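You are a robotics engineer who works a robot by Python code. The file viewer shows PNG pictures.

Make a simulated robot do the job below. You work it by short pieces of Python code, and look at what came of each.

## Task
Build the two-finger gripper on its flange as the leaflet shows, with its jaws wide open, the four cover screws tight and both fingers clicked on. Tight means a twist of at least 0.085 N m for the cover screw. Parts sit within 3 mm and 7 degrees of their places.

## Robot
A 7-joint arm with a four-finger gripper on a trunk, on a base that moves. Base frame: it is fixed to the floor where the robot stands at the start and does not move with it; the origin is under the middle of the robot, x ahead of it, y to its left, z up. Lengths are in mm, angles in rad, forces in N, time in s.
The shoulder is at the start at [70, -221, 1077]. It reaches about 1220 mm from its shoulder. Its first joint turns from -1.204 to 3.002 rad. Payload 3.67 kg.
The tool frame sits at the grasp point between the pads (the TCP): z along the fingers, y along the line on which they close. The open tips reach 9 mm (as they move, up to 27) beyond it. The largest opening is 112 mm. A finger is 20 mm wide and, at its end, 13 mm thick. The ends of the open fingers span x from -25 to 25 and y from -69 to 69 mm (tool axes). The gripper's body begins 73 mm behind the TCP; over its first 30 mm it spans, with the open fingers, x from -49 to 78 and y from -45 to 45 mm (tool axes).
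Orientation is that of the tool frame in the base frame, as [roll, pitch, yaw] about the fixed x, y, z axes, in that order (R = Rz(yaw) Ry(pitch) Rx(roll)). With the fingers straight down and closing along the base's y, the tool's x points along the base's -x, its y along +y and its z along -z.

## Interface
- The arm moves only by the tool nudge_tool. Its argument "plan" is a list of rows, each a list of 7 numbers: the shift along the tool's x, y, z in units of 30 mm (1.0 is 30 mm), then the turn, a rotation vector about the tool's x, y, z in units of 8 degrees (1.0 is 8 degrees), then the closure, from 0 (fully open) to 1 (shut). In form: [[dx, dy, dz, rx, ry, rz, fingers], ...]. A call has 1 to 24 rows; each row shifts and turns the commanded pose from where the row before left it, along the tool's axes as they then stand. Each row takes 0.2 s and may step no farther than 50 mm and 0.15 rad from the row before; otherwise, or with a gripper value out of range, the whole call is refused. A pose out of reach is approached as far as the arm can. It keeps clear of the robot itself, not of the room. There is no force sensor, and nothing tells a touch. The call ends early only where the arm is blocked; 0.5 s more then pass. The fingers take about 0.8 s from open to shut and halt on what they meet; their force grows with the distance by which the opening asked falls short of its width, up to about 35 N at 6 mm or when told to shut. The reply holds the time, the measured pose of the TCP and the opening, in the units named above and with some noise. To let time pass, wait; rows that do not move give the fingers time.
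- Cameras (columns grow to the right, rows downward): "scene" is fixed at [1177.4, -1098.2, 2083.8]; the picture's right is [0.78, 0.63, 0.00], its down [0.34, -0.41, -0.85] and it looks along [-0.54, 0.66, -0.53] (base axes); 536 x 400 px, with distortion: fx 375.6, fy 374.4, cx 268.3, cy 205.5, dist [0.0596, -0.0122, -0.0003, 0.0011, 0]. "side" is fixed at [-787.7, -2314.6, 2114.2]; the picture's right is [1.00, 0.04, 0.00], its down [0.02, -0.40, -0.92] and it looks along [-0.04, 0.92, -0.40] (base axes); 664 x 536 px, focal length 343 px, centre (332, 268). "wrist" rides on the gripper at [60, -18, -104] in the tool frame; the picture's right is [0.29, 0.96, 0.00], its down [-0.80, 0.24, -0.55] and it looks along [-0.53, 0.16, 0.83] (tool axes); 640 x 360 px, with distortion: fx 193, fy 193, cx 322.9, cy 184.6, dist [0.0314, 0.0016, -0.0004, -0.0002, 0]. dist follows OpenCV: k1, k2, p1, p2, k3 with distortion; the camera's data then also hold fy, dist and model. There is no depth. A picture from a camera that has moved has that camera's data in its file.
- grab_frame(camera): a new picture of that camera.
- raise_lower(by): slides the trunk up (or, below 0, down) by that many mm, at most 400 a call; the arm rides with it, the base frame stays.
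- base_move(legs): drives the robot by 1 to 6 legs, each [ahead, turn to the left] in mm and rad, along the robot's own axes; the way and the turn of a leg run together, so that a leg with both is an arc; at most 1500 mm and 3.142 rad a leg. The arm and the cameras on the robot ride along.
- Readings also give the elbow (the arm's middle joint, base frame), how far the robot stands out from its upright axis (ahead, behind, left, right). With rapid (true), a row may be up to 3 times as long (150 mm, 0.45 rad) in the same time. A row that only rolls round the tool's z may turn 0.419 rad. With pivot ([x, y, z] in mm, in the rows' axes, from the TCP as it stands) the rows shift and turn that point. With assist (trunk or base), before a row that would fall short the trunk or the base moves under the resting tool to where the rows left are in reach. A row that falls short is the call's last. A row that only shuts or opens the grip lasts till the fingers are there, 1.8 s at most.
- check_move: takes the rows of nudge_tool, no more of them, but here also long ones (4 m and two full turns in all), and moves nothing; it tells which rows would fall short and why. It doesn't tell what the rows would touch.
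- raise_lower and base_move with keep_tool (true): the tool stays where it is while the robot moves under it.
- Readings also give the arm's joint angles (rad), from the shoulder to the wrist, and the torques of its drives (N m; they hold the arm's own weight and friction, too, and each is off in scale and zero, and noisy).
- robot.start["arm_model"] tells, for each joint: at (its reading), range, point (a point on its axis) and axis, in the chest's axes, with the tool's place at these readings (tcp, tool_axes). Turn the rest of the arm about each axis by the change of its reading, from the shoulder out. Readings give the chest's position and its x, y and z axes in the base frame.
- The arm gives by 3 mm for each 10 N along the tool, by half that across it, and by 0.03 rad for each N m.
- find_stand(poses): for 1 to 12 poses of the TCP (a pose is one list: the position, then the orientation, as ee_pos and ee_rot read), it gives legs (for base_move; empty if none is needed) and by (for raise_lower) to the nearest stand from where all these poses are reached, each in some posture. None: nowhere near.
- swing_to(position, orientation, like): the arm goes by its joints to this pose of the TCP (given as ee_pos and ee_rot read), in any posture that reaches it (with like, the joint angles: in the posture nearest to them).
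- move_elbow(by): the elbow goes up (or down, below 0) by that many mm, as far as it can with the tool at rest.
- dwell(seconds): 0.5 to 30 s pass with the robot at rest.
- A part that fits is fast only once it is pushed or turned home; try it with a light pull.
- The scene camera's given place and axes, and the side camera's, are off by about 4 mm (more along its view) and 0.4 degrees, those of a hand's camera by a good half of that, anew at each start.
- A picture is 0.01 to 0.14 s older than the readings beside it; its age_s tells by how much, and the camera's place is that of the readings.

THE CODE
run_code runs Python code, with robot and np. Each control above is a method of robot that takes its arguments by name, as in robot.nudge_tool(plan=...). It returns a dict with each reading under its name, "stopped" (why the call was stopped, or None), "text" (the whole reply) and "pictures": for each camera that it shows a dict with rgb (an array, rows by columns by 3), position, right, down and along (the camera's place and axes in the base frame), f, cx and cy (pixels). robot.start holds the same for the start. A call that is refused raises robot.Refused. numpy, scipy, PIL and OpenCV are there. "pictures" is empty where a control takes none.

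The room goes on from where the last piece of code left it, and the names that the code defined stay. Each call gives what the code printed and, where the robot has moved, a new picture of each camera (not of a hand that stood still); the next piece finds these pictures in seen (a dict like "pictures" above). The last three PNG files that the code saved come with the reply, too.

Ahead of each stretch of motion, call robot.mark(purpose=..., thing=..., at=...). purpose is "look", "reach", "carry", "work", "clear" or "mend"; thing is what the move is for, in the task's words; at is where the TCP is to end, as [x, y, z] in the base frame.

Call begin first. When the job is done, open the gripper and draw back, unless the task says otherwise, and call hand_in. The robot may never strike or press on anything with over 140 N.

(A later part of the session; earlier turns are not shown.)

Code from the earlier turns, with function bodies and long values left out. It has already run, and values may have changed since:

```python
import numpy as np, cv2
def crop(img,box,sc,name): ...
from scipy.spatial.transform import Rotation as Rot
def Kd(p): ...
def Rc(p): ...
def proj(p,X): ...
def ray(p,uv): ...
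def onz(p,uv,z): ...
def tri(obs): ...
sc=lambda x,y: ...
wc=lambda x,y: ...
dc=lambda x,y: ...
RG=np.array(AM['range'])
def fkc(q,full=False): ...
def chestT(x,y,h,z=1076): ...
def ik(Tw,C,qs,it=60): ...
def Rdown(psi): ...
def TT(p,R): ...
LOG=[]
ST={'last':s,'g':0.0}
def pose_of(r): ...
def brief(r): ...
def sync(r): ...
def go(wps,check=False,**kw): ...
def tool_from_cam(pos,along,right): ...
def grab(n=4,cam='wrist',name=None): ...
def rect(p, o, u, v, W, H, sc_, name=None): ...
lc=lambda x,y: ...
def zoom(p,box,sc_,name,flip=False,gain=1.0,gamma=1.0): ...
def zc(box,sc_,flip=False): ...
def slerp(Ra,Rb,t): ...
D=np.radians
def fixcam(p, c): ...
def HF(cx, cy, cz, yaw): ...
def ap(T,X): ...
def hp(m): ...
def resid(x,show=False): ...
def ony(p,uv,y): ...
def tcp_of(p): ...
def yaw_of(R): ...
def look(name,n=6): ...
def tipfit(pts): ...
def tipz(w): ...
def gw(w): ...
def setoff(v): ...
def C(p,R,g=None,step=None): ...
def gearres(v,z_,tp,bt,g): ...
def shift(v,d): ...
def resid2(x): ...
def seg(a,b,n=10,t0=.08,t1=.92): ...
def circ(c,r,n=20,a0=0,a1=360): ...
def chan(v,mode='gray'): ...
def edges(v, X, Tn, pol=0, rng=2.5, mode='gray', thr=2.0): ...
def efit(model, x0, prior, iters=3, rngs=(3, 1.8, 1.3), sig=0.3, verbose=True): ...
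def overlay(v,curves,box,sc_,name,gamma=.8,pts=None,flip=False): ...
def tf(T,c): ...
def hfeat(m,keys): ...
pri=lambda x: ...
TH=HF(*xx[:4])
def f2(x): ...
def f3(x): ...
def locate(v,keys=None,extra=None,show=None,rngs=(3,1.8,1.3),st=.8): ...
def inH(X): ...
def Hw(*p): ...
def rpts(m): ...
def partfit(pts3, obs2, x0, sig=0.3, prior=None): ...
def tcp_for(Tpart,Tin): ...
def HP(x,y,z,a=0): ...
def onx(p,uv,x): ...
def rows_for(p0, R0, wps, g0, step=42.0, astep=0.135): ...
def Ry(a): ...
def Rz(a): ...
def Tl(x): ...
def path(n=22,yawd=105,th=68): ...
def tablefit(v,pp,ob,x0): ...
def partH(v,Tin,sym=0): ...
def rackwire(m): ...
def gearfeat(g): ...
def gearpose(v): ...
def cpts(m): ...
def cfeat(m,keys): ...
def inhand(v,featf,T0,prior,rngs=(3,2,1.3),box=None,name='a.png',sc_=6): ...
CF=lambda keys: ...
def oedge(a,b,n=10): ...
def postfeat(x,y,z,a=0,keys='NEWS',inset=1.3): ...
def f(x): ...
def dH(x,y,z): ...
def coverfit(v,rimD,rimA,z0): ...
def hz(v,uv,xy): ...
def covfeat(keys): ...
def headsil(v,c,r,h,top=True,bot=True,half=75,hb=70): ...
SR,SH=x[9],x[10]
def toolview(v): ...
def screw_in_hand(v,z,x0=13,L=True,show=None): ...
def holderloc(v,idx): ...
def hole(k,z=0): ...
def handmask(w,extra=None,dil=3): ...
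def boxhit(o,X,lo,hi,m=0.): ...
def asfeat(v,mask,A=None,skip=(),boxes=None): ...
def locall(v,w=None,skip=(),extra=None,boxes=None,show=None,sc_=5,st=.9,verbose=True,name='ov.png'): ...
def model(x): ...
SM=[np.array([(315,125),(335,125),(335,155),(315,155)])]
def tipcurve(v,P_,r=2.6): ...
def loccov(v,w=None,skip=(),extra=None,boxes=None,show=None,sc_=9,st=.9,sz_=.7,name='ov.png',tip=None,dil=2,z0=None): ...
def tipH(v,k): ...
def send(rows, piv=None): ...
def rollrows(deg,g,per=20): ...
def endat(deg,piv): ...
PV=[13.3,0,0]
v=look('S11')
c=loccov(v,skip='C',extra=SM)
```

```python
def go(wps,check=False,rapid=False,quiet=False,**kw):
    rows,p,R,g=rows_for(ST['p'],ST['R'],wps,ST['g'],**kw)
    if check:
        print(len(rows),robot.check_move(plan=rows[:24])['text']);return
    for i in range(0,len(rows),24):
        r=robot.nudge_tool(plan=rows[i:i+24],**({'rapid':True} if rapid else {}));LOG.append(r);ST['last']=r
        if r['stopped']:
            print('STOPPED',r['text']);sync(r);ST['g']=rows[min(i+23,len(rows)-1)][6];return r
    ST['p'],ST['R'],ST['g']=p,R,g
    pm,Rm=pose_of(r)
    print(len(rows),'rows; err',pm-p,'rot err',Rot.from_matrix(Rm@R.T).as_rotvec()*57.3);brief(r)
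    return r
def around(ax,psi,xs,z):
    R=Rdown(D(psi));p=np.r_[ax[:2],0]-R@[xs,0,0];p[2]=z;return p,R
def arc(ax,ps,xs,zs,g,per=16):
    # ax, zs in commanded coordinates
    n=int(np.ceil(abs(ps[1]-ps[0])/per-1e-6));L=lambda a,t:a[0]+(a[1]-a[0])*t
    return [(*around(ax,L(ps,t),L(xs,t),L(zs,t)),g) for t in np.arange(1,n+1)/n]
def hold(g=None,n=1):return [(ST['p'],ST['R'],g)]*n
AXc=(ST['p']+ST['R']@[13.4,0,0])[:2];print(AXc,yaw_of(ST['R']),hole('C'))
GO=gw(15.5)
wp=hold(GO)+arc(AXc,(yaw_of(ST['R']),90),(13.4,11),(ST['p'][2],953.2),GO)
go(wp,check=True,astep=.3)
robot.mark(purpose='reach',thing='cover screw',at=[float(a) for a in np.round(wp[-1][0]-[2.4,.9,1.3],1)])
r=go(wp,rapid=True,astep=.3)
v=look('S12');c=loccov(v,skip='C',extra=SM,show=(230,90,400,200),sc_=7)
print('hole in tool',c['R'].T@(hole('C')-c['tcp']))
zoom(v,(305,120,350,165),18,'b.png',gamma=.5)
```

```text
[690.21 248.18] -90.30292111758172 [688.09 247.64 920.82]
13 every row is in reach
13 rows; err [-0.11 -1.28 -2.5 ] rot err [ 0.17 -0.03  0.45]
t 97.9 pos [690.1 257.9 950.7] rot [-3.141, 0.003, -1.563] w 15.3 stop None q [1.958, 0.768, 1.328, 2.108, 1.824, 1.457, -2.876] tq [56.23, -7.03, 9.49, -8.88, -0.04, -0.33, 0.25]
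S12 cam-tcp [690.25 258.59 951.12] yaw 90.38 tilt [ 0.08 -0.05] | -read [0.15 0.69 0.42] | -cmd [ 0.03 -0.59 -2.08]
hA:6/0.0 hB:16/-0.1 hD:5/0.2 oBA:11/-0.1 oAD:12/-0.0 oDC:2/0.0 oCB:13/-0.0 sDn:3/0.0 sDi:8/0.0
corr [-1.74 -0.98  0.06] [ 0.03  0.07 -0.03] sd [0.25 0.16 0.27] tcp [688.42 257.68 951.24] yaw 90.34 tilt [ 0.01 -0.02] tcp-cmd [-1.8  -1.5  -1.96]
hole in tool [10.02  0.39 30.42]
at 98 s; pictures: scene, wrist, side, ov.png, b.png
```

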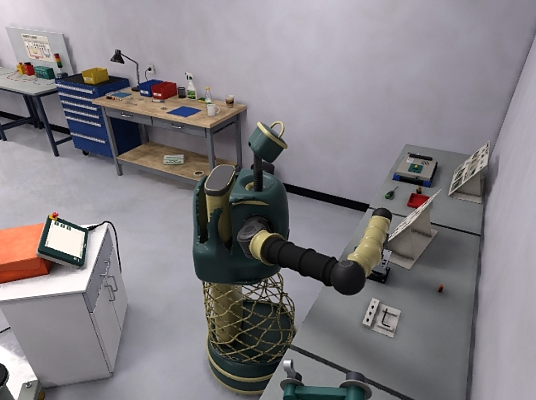

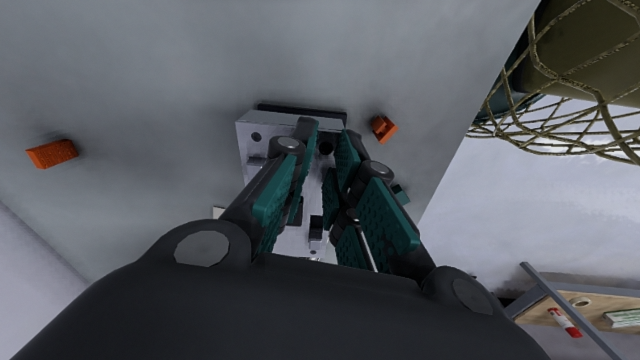

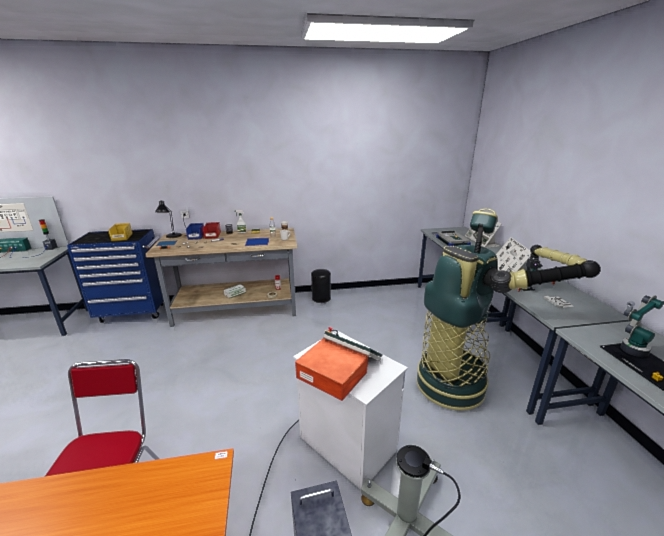

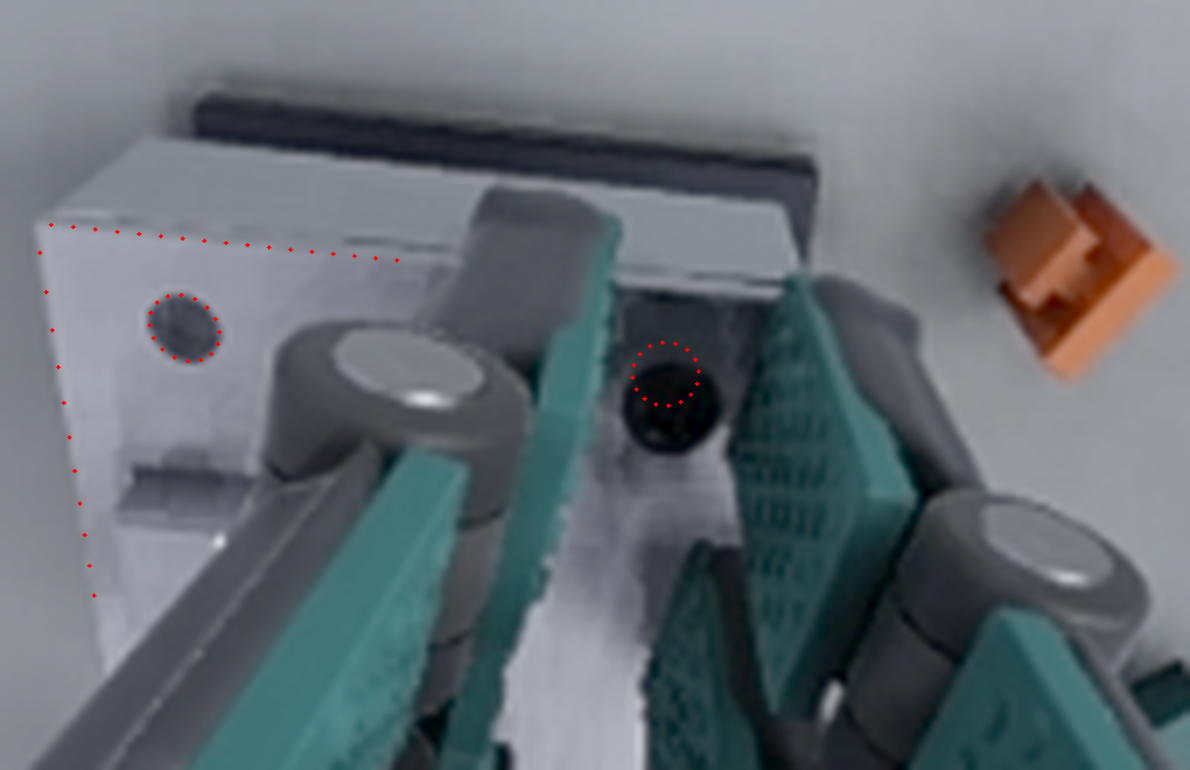

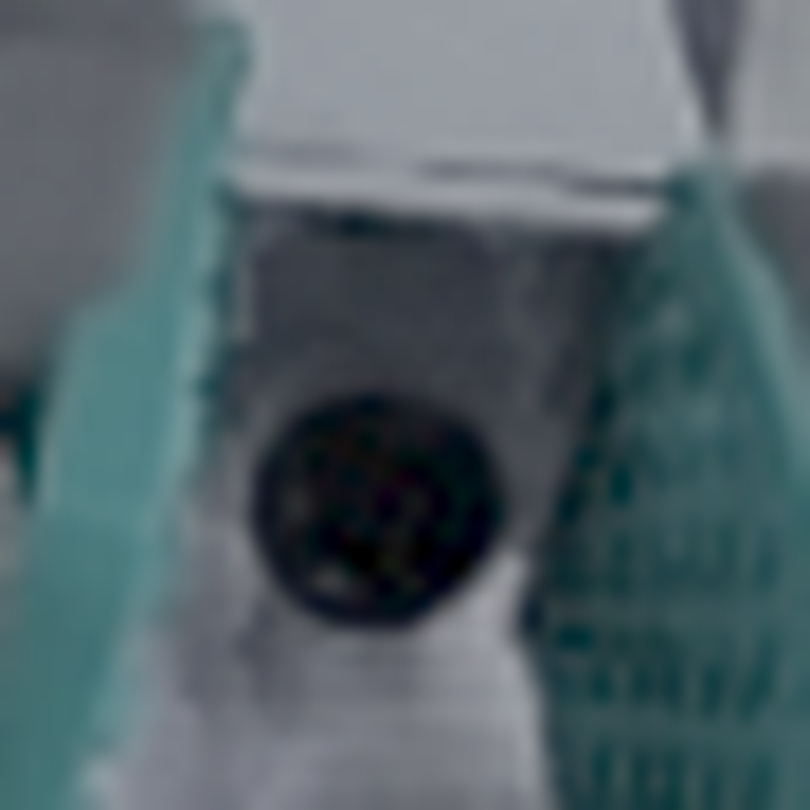

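```python
def headz(c,k,z0,off=(0,0),name=None,box=(305,120,350,165),full=True):
    # head top above the cover, with the axis at the hole
    h=hole(k)+TH[:3,:3]@[off[0],off[1],0];d=h[:2]-c['position'][:2];a=np.degrees(np.arctan2(d[1],d[0]));n_=np.r_[-d[1],d[0],0]/np.linalg.norm(d)
    def model(x):
        cc=h+[0,0,x[0]-.3]+n_*x[1];return [(c,*circ(cc,SR,13,a-(80 if full else 35),a+(80 if full else 35)),1,'gray')]
    x,sd,M=efit(model,[z0,0],lambda x:[(x[0]-z0)/10,x[1]/2],rngs=(3,2,1.3),verbose=False)
    print('head top over cover %.2f side %.2f'%tuple(x),sd)
    if name:overlay(c,[model(x)[0][1],circ(h+[0,0,x[0]-6]+n_*x[1],SR,24)[0]],box,18,name,gamma=.5)
    return x
headz(c,'C',9.3);headz(c,'C',9.3,(-.33,-.68),'b.png')
PITCH=2.2
z0=953.8
wp=[(ST['p']+[0,0,.6],None,GO)]
p1=wp[0][0];wp+=[(p1,None,1.0)]*2+arc(AXc,(90,-242),(11,11),(z0,z0-PITCH*332/360),1.0,per=16)
print(len(wp));go(wp,check=True,astep=.3)
```

```text
head top over cover 9.36 side 0.49 [0.18 0.08]
head top over cover 10.68 side 0.08 [0.18 0.08]
24
24 every row is in reach
at 98 s; pictures: scene, wrist, side, b.png
```

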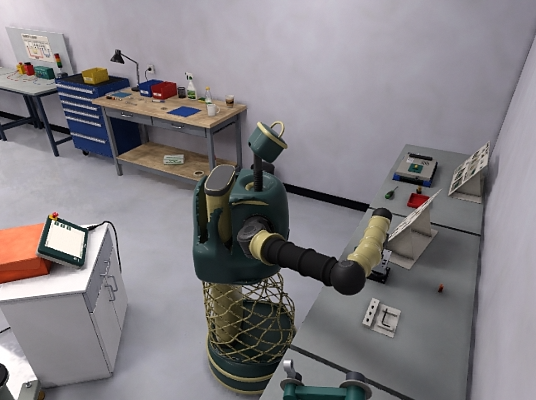

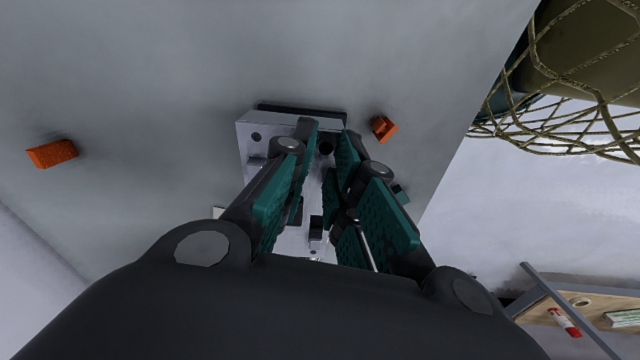

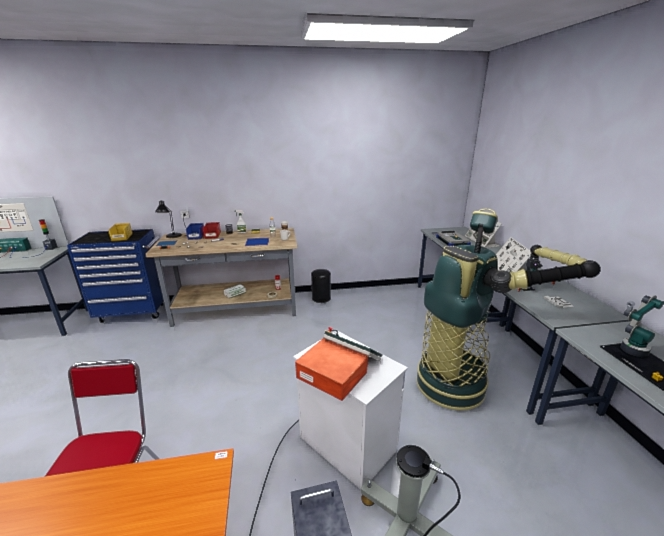

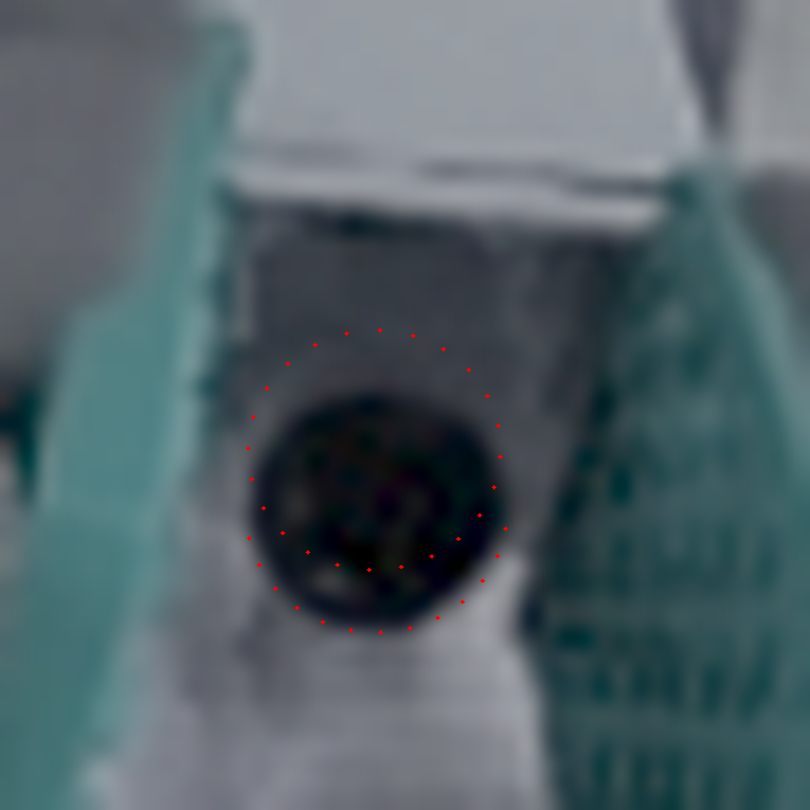

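```python
AXc=(ST['p']+ST['R']@[10.3,0,0])[:2]
wp=[(p1,None,GO)]+[(p1,None,1.0)]*2+arc(AXc,(90,-242),(10.3,10.3),(z0,z0-PITCH*332/360),1.0,per=16)
robot.mark(purpose='work',thing='cover screw',at=[float(a) for a in np.round(wp[-1][0]-[2.1,1.2,1.6],1)])
r=go(wp,rapid=True,astep=.3)
v=look('S13');c=loccov(v,skip='C',extra=SM,show=(230,90,400,200),sc_=7)
print('hole in tool',c['R'].T@(hole('C')-c['tcp']));headz(c,'C',7.3,name='b.png',full=False)
```

```text
24 rows; err [-1.28 -1.17 -0.37] rot err [-0.2   0.26 -0.34]
t 103.3 pos [684.1 256.8 951.4] rot [3.136, -0.001, -1.088] w 9.9 stop None q [2.436, 0.531, 0.737, 2.117, 2.131, 1.016, 2.74] tq [54.27, -6.85, 6.17, -16.3, -0.66, -0.59, -0.02]
S13 cam-tcp [683.89 258.28 952.03] yaw 117.72 tilt [ 0.02 -0.2 ] | -read [-0.21  1.48  0.63] | -cmd [-1.49  0.31  0.26]
hB:16/-0.1 oBA:30/-0.1 oCB:15/-0.1 sBn:8/0.0 sBi:8/0.0 sBo:7/0.2
corr [-1.29 -1.2  -1.04] [-0.06  0.04  0.18] sd [0.21 0.19 0.3 ] tcp [682.4  256.84 950.97] yaw 117.89 tilt [-0.02 -0.26] tcp-cmd [-2.98 -1.13 -0.8 ]
hole in tool [10.67 -0.8  30.19]
head top over cover 9.01 side 0.97 [0.16 0.21]
at 103 s; pictures: scene, wrist, side, ov.png, b.png
```

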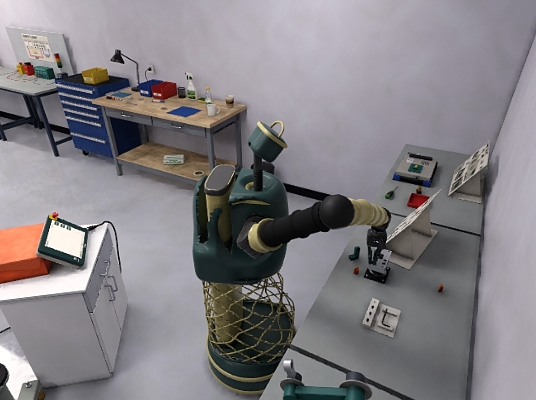

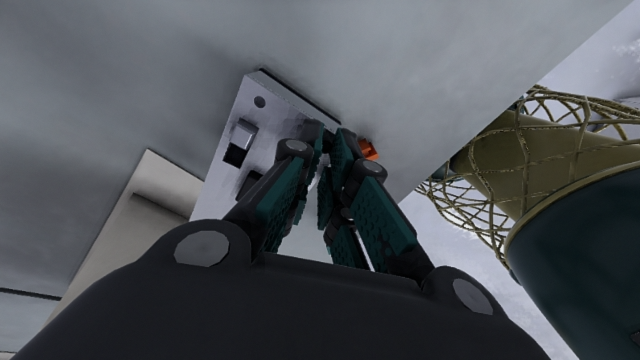

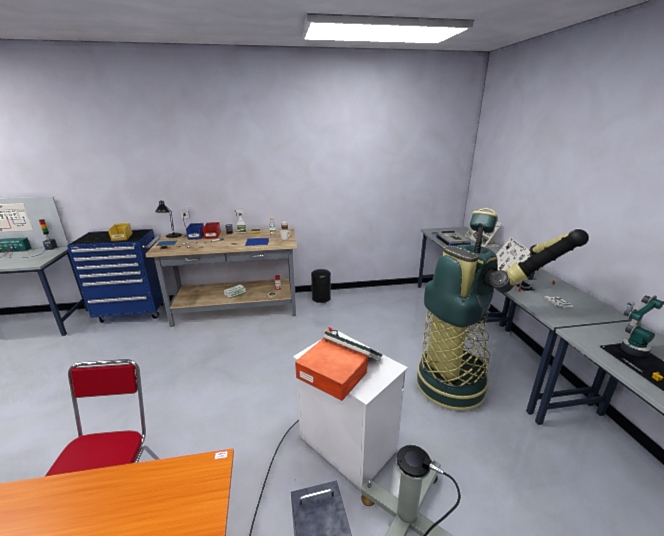

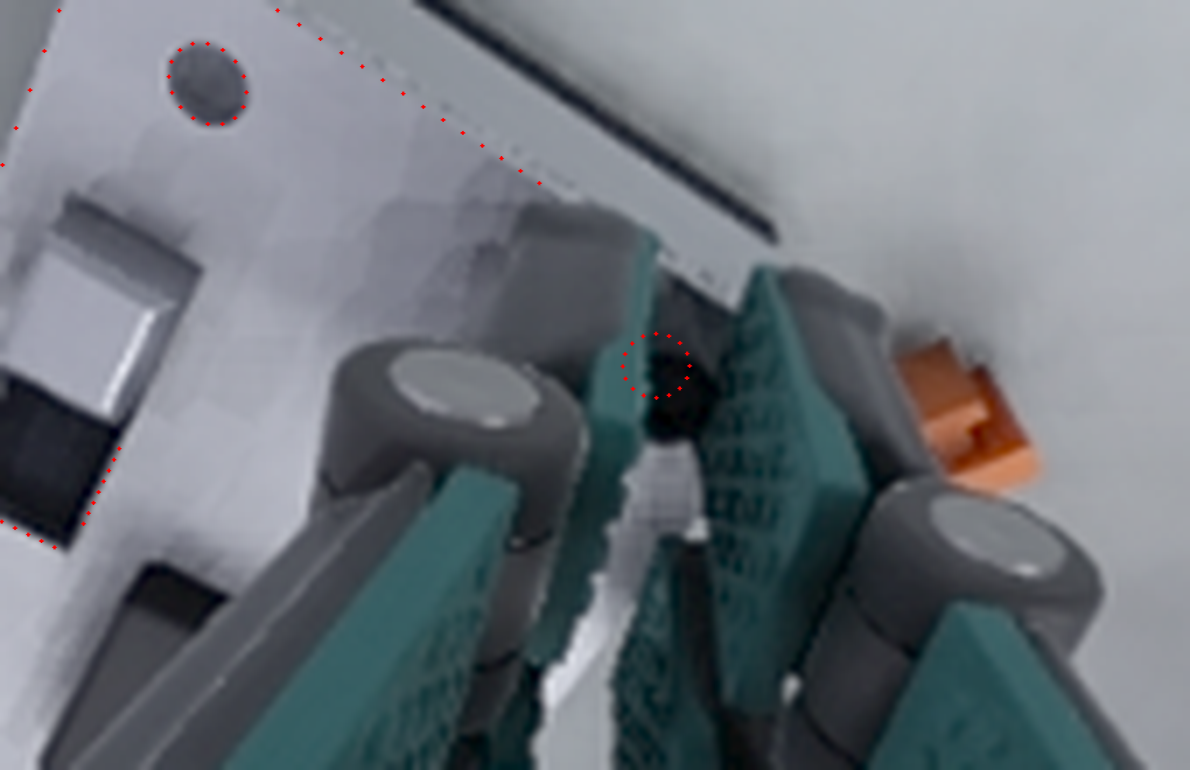

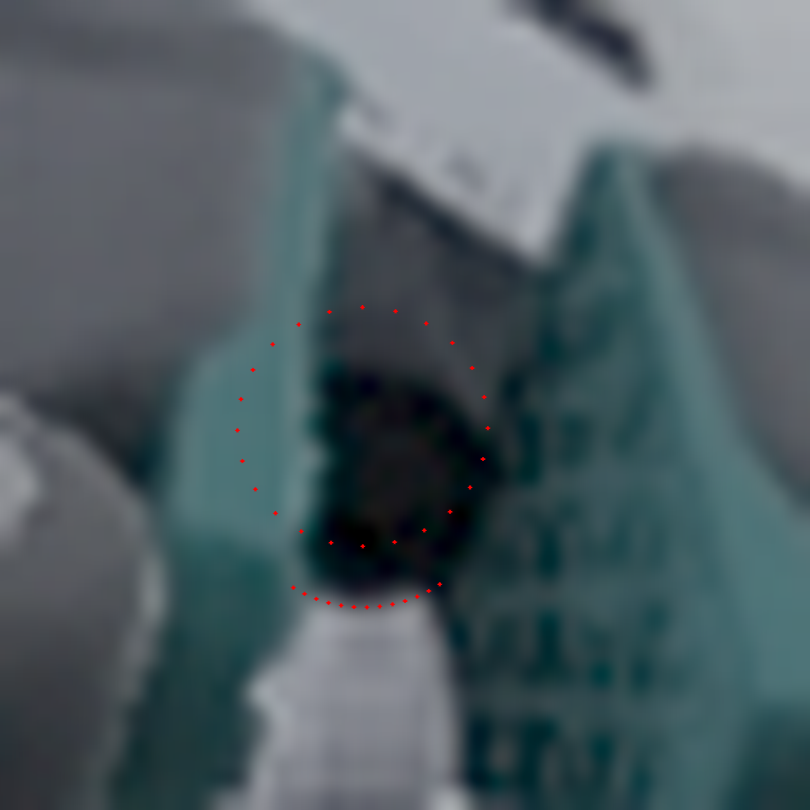

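```python
PITCH=1.0;DP=np.array([2.4,1.1,1.5])
AXc=hole('C')[:2]+DP[:2]
def lst(p):return [float(a) for a in np.round(p,1)]
def back(ax,ps,xs,z,go_=None,per=18,xs0=None):
    g=GO if go_ is None else go_
    wp=hold(g)+arc(ax,ps,(xs if xs0 is None else xs0,xs),(ST['p'][2],z),g,per)
    robot.mark(purpose='reach',thing='cover screw',at=lst(wp[-1][0]-DP));return go(wp,rapid=True,astep=.4)
def stroke(ax,ps,xs,per=16,pitch=1.0):
    z=ST['p'][2];wp=hold(1.0,2)+arc(ax,ps,(xs,xs),(z,z-pitch*(ps[0]-ps[1])/360),1.0,per)
    robot.mark(purpose='work',thing='cover screw',at=lst(wp[-1][0]-DP));return go(wp,rapid=True,astep=.4)
back(AXc,(-242,80),10.3,952.4)
v=look('S14');c=loccov(v,skip='C',extra=SM);print('hole in tool',c['R'].T@(hole('C')-c['tcp']));headz(c,'C',8.4,name='a.png')
stroke(AXc,(80,-245),10.3)
v=look('S15');c=loccov(v,skip='C',extra=SM);print('hole in tool',c['R'].T@(hole('C')-c['tcp']));headz(c,'C',7.5,name='b.png',full=False)
```

```text
19 rows; err [-0.38  0.01 -2.6 ] rot err [0.12 0.01 0.08]
t 107.8 pos [691.9 258.9 949.8] rot [3.141, 0.002, -1.744] w 16.1 stop None q [1.963, 0.766, 1.316, 2.105, 1.824, 1.449, -2.704] tq [57.33, -6.93, 10.05, -9.04, -0.09, -0.18, 0.17]
S14 cam-tcp [692.98 258.61 949.79] yaw 80.12 tilt [0.12 0.01] | -read [ 1.08 -0.29 -0.01] | -cmd [ 0.7  -0.27 -2.61]
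hA:8/0.1 hB:16/0.0 oBA:10/-0.0 oAD:6/0.1 oCB:12/0.0
corr [-2.29 -0.73 -0.17] [0.01 0.07 0.  ] sd [0.26 0.17 0.33] tcp [690.55 257.9  949.64] yaw 80.12 tilt [0.05 0.02] tcp-cmd [-1.72 -0.98 -2.76]
hole in tool [10.54  0.69 28.81]
head top over cover 7.99 side 0.30 [0.18 0.09]
23 rows; err [-1.64  0.92 -1.3 ] rot err [-0.01  0.03 -0.2 ]
t 113.0 pos [684.5 259.  950.2] rot [3.141, 0.0, -1.138] w 10.0 stop None q [2.435, 0.531, 0.738, 2.119, 2.126, 1.012, 2.793] tq [56.63, -6.59, 7.08, -18.55, -0.81, -0.55, 0.01]
S15 cam-tcp [684.78 258.29 948.7 ] yaw 114.79 tilt [-0.01 -0.02] | -read [ 0.28 -0.71 -1.5 ] | -cmd [-1.36  0.21 -2.8 ]
hB:16/-0.0 oBA:30/-0.0 oDC:8/-0.0 oCB:15/-0.0 sBn:8/0.1 sBi:8/0.1 sBo:6/0.1
corr [-1.61 -0.9   0.26] [0.   0.04 0.2 ] sd [0.21 0.18 0.26] tcp [682.93 257.25 948.99] yaw 114.99 tilt [-0.05 -0.01] tcp-cmd [-3.2  -0.83 -2.51]
hole in tool [10.89 -0.64 28.16]
head top over cover 7.80 side 0.69 [0.16 0.21]
at 113 s; pictures: scene, wrist, side, a.png, b.png
```

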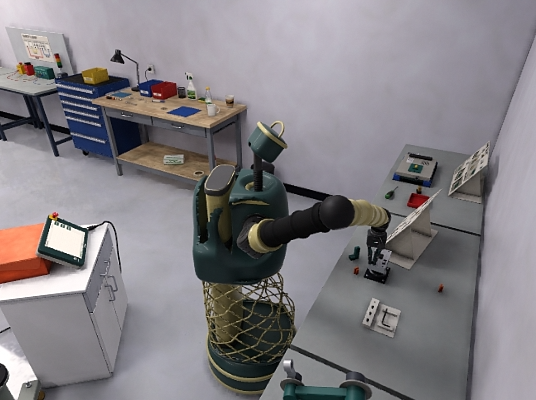

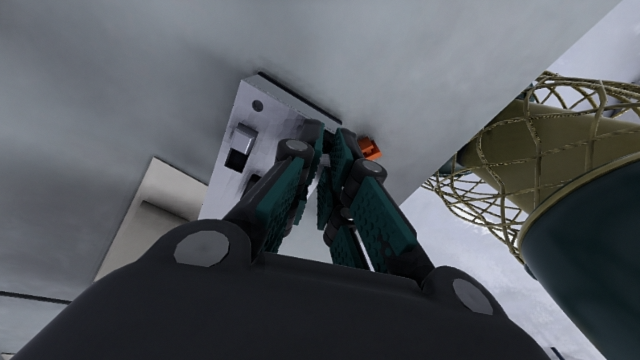

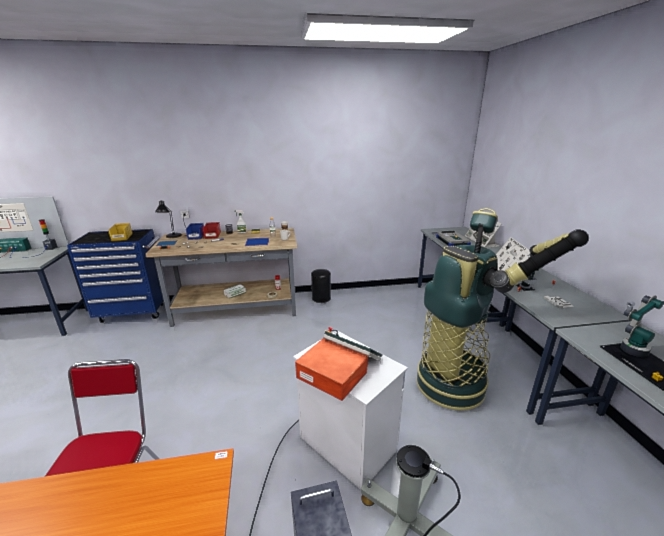

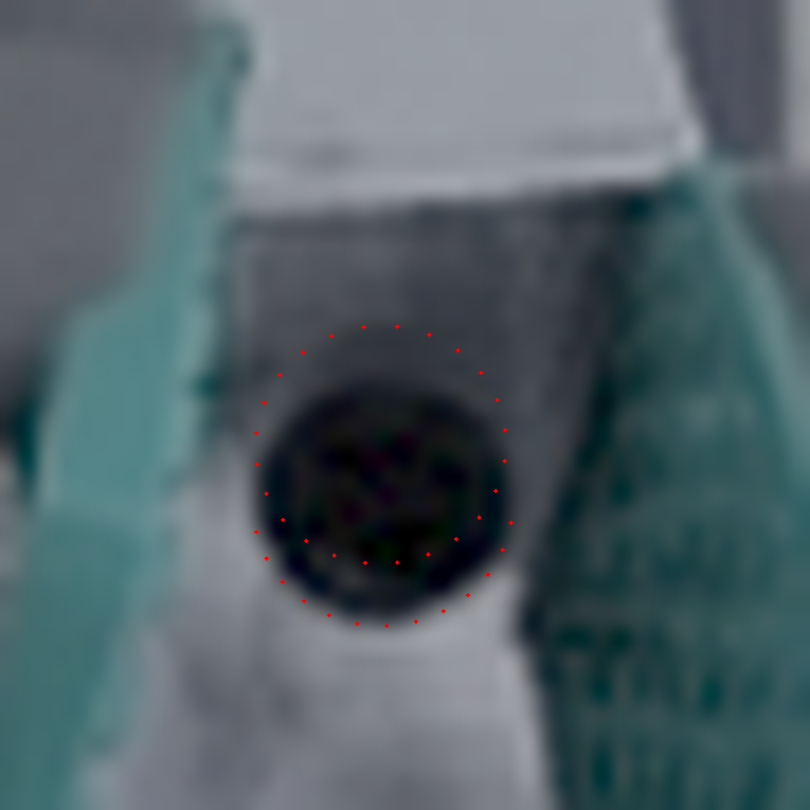

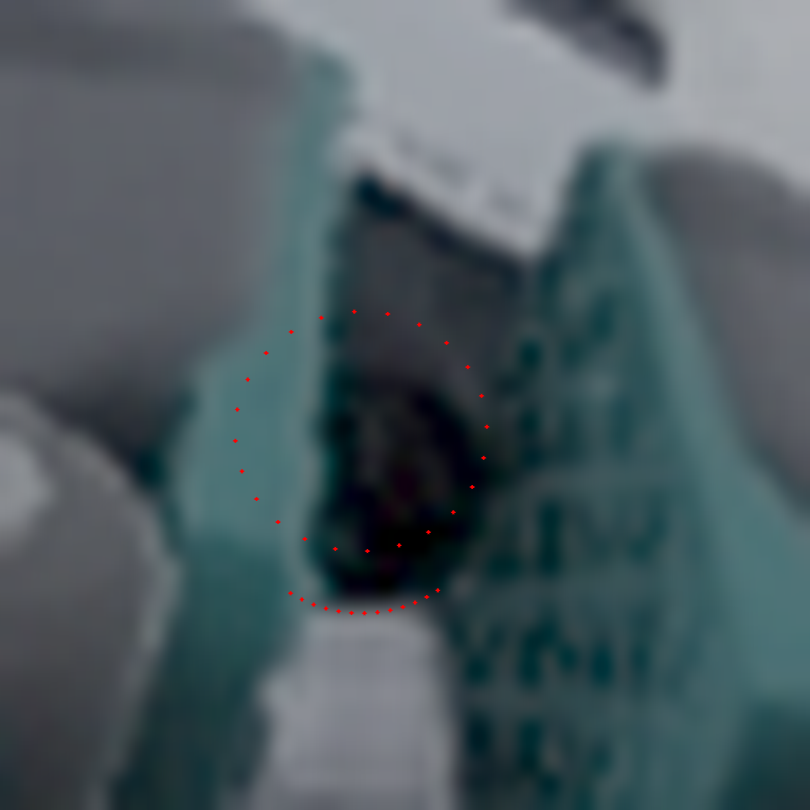

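```python
back(AXc,(-245,80),10.3,953.3)
v=look('S16');c=loccov(v,skip='C',extra=SM);print('hole in tool',c['R'].T@(hole('C')-c['tcp']));headz(c,'C',7,name='a.png')
```

```text
20 rows; err [-0.28 -0.29  0.3 ] rot err [ 0.11 -0.05  0.02]
t 117.7 pos [692.  258.6 953.6] rot [-3.141, 0.002, -1.745] w 15.7 stop None q [1.962, 0.766, 1.323, 2.105, 1.826, 1.456, -2.702] tq [57.07, -7.43, 8.79, -8.67, -0.02, -0.3, 0.17]
S16 cam-tcp [691.54 260.14 953.38] yaw 80.16 tilt [0.01 0.08] | -read [-0.46  1.54 -0.22] | -cmd [-0.74  1.25  0.08]
hA:16/0.2 hB:16/0.0 oBA:11/-0.1 oAD:15/-0.1 oCB:14/-0.1
corr [-1.22 -1.54 -1.05] [-0.05  0.03  0.01] sd [0.26 0.16 0.31] tcp [690.27 258.51 952.29] yaw 80.17 tilt [-0.01  0.03] tcp-cmd [-2.01 -0.38 -1.01]
hole in tool [11.09  0.28 31.46]
head top over cover 7.14 side 0.52 [0.19 0.09]
at 118 s; pictures: scene, wrist, side, a.png
```

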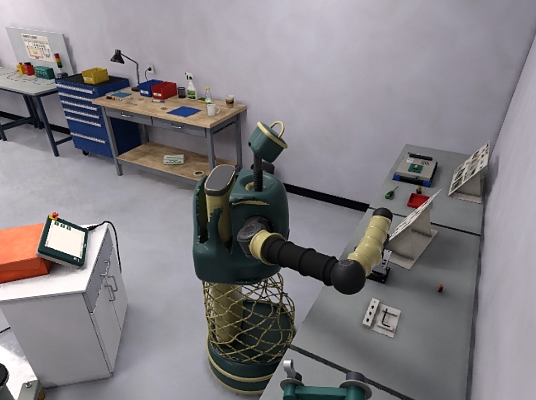

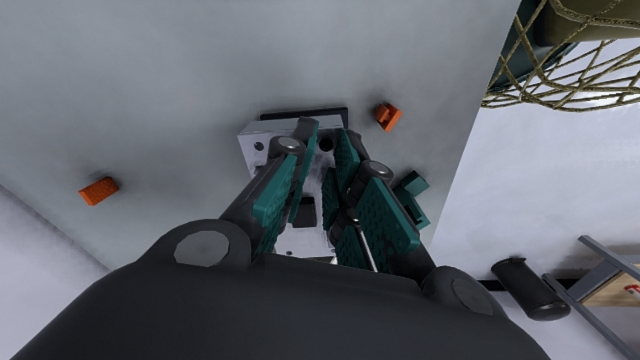

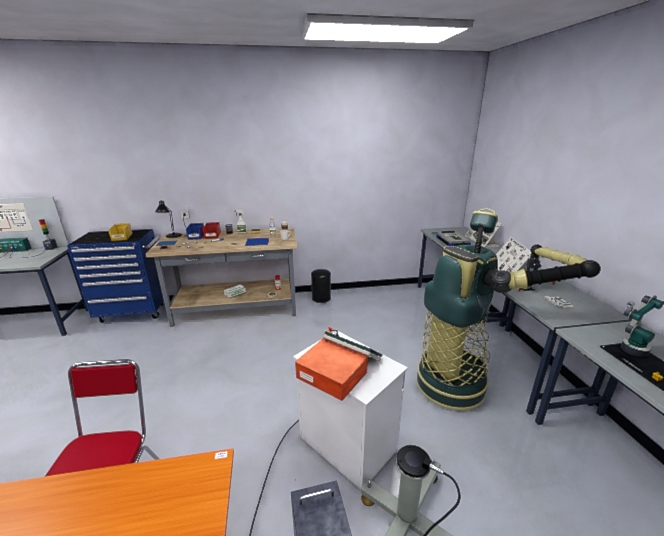

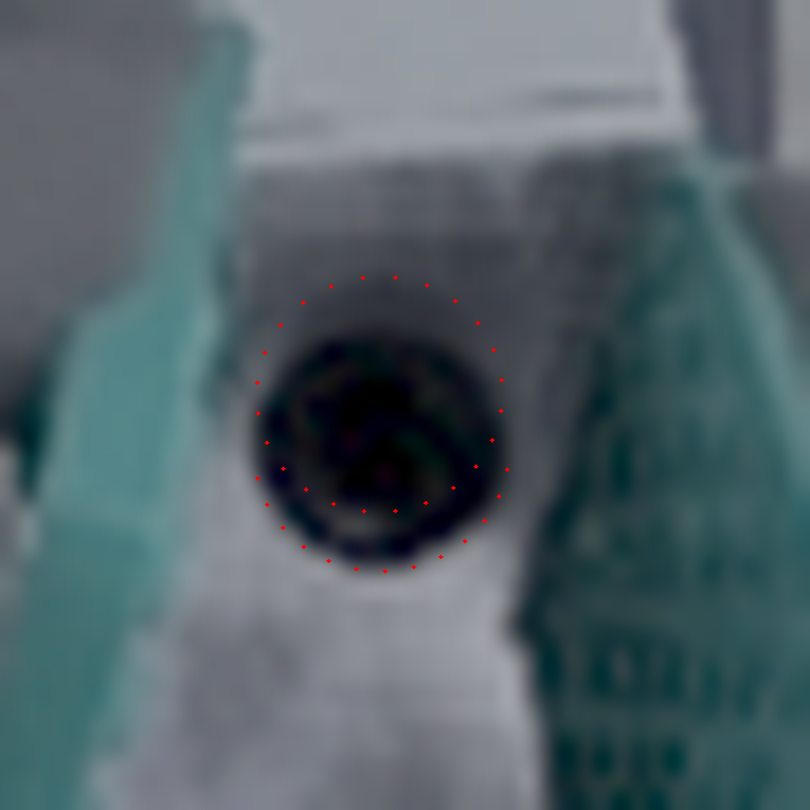

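```python
def stroke(ax,ps,xs,per=16,pitch=1.2,dz=0,xs0=None):
    p1=ST['p']+[0,0,dz] if xs0 is None else around(ax,ps[0],xs,ST['p'][2]+dz)[0]
    z=p1[2];wp=([(p1,None,ST['g'])] if (dz or xs0) else [])+[(p1,None,1.0)]*2+arc(ax,ps,(xs,xs),(z,z-pitch*(ps[0]-ps[1])/360),1.0,per)
    robot.mark(purpose='work',thing='cover screw',at=lst(wp[-1][0]-DP));return go(wp,rapid=True,astep=.4)
stroke(AXc,(80,-245),10.3,dz=-1.6)
v=look('S17');c=loccov(v,skip='C',extra=SM);print('hole in tool',c['R'].T@(hole('C')-c['tcp']));headz(c,'C',6.5,name='b.png',full=False)
```

```text
24 rows; err [-1.44 -0.88  1.88] rot err [-0.12 -0.02 -0.09]
t 123.1 pos [684.7 257.2 952.5] rot [3.141, -0.002, -1.136] w 9.0 stop None q [2.426, 0.539, 0.752, 2.117, 2.117, 1.028, 2.798] tq [49.1, -8.18, 5.97, -14.78, -0.47, -1.29, 0.09]
S17 cam-tcp [685.42 257.8  950.92] yaw 114.95 tilt [ 0.14 -0.22] | -read [ 0.72  0.6  -1.58] | -cmd [-0.71 -0.28  0.3 ]
hB:16/-0.1 oBA:31/-0.0 oDC:2/-0.5 oCB:15/-0.1 sBn:8/0.2 sBi:8/0.1 sBo:6/0.2
corr [-2.22 -0.78  0.18] [-0.01  0.05  0.07] sd [0.22 0.19 0.3 ] tcp [683.06 256.95 951.12] yaw 115.03 tilt [ 0.1  -0.23] tcp-cmd [-3.07 -1.13  0.5 ]
hole in tool [10.43 -0.62 30.35]
head top over cover 6.71 side 0.78 [0.18 0.24]
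at 123 s; pictures: scene, wrist, side, b.png
```

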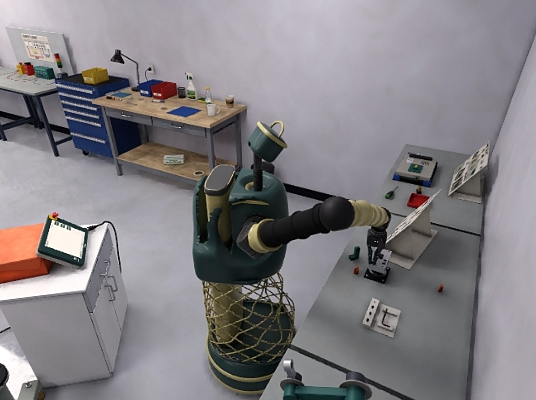

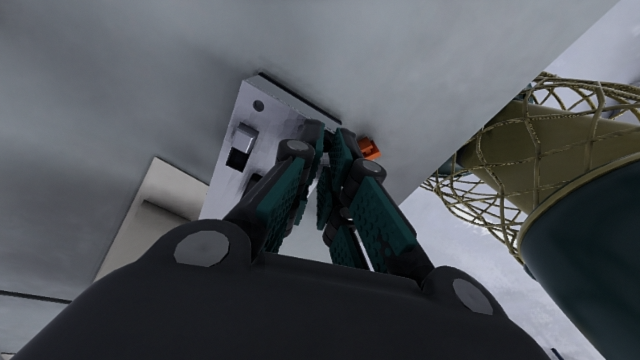

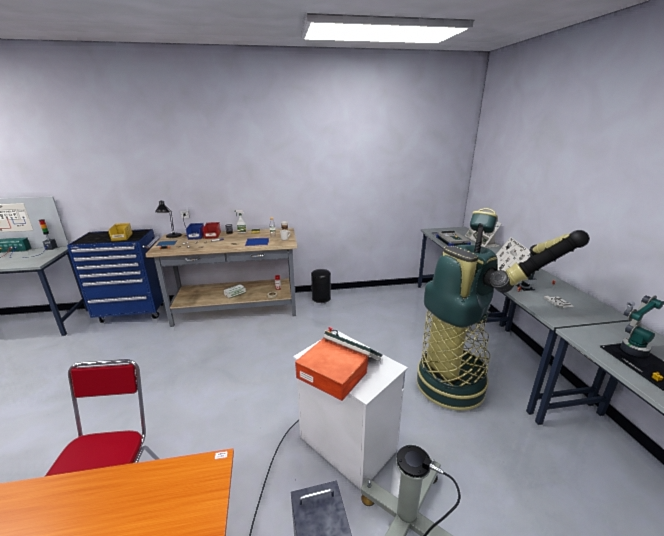

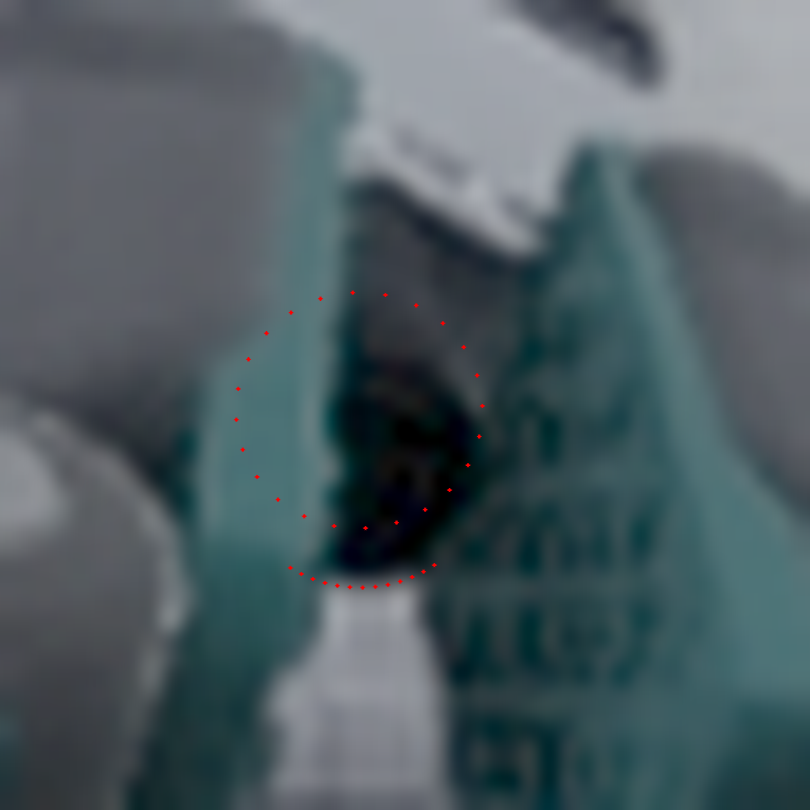

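```python
back(AXc,(-245,-60),10.3,950.7)
v=look('S18');c=loccov(v,skip='C',extra=SM);print('hole in tool',c['R'].T@(hole('C')-c['tcp']));headz(c,'C',6,name='a.png')
```

```text
12 rows; err [-1.24  0.88 -0.4 ] rot err [ 0.17 -0.07  0.09]
t 126.3 pos [694.4 240.7 950.3] rot [3.139, -0.002, 2.096] w 16.1 stop None q [2.119, 0.764, 1.129, 2.133, 1.88, 1.333, -0.304] tq [54.04, -7.74, 8.56, -10.41, 0.0, -0.22, 0.16]
S18 cam-tcp [693.26 240.63 949.49] yaw -59.96 tilt [-0.08  0.2 ] | -read [-1.14 -0.07 -0.81] | -cmd [-2.38  0.8  -1.21]
hA:6/0.2 oBA:25/-0.0 oDC:16/-0.1 oCB:3/0.2 sBn:8/0.2 sDn:8/-0.0 sBi:6/0.1 sDi:8/0.1 sBo:8/0.3 sDo:7/0.4
corr [-0.08 -0.08 -1.15] [-0.1   0.01  0.1 ] sd [0.18 0.18 0.17] tcp [693.24 240.44 948.41] yaw -59.87 tilt [-0.09  0.1 ] tcp-cmd [-2.4   0.61 -2.29]
hole in tool [ 8.76 -0.82 27.61]
head top over cover 8.65 side -0.61 [0.21 0.09]
at 126 s; pictures: scene, wrist, side, a.png
```

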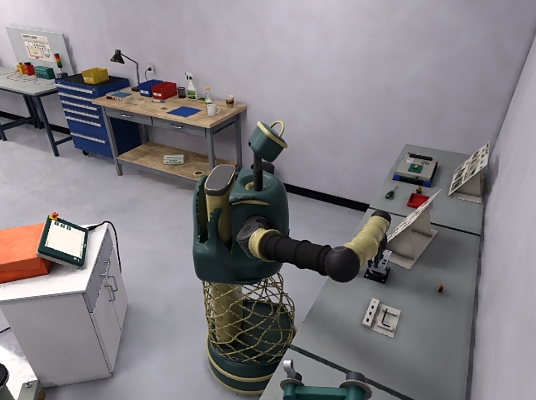

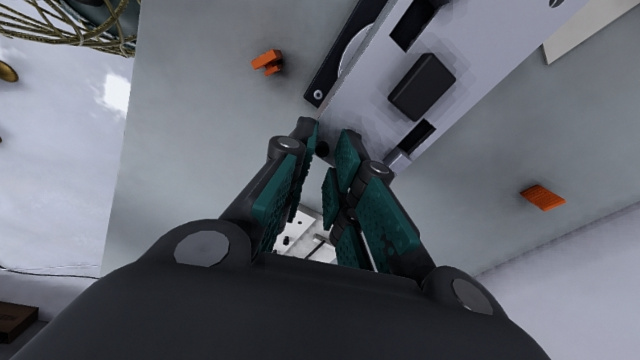

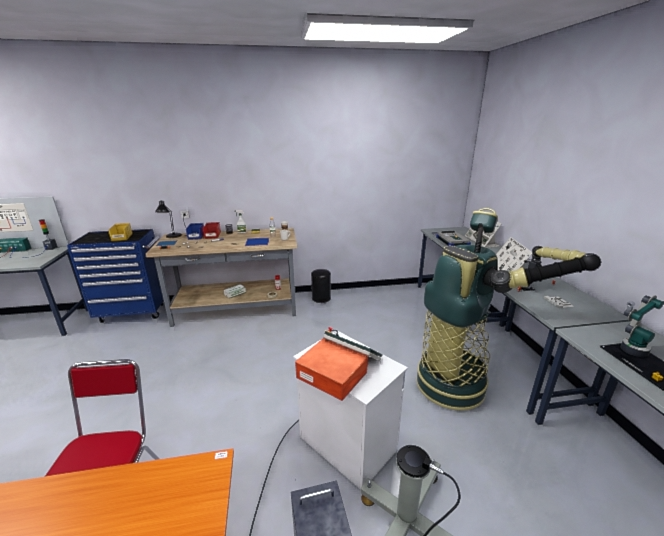

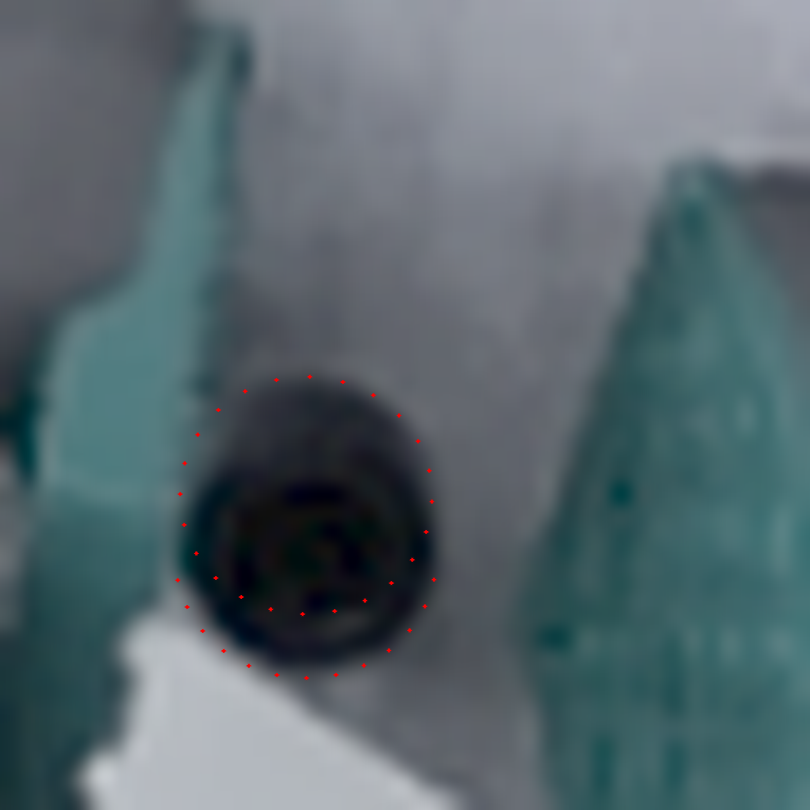

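```python
def tqs(n=4):
    T=[ST['last']['joint torques']]
    for i in range(n):
        r=robot.dwell(seconds=.5);LOG.append(r);T.append(r['joint torques'])
    T=np.array(T);print('tq7',T[:,6],'mean',T.mean(0),'w',r['gripper_width']);return T
z=ST['p'][2];wp=hold(1.0,2)+arc(AXc,(-60,-190),(8.9,8.9),(z+.2,z),1.0,per=13)
robot.mark(purpose='work',thing='cover screw',at=lst(wp[-1][0]-DP));r=go(wp,rapid=True,astep=.4)
v=look('S19');c=loccov(v,skip='C',extra=SM);print('hole in tool',c['R'].T@(hole('C')-c['tcp']));headz(c,'C',6.5,name='b.png',full=False)
```

```text
12 rows; err [-0.83 -1.49 -1.2 ] rot err [-0.06  0.19 -0.14]
t 129.3 pos [680.9 248.8 949.5] rot [3.14, 0.003, -0.177] w 9.9 stop None q [2.32, 0.644, 0.892, 2.14, 2.004, 1.143, 1.923] tq [54.28, -9.58, 8.92, -13.5, 0.28, -0.74, 0.23]
S19 cam-tcp [681.54 249.7  948.61] yaw 169.87 tilt [-0.02  0.04] | -read [ 0.64  0.9  -0.89] | -cmd [-0.19 -0.59 -2.09]
hA:16/-0.0 hB:16/-0.1 hD:13/0.1 oBA:36/-0.0 oAD:36/-0.1 oDC:15/0.1 oCB:21/-0.4 sBn:8/0.1 sDn:8/0.1 sBi:8/0.0 sDi:8/-0.1 sBo:8/0.4 sDo:8/0.2
corr [-1.9  -0.74 -0.82] [-0.06  0.1   0.07] sd [0.15 0.14 0.15] tcp [679.47 248.77 947.91] yaw 169.95 tilt [-0.12 -0.02] tcp-cmd [-2.26 -1.52 -2.79]
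hole in tool [ 8.74 -0.42 27.07]
head top over cover 7.65 side 0.31 [0.14 0.17]
at 129 s; pictures: scene, wrist, side, b.png
```

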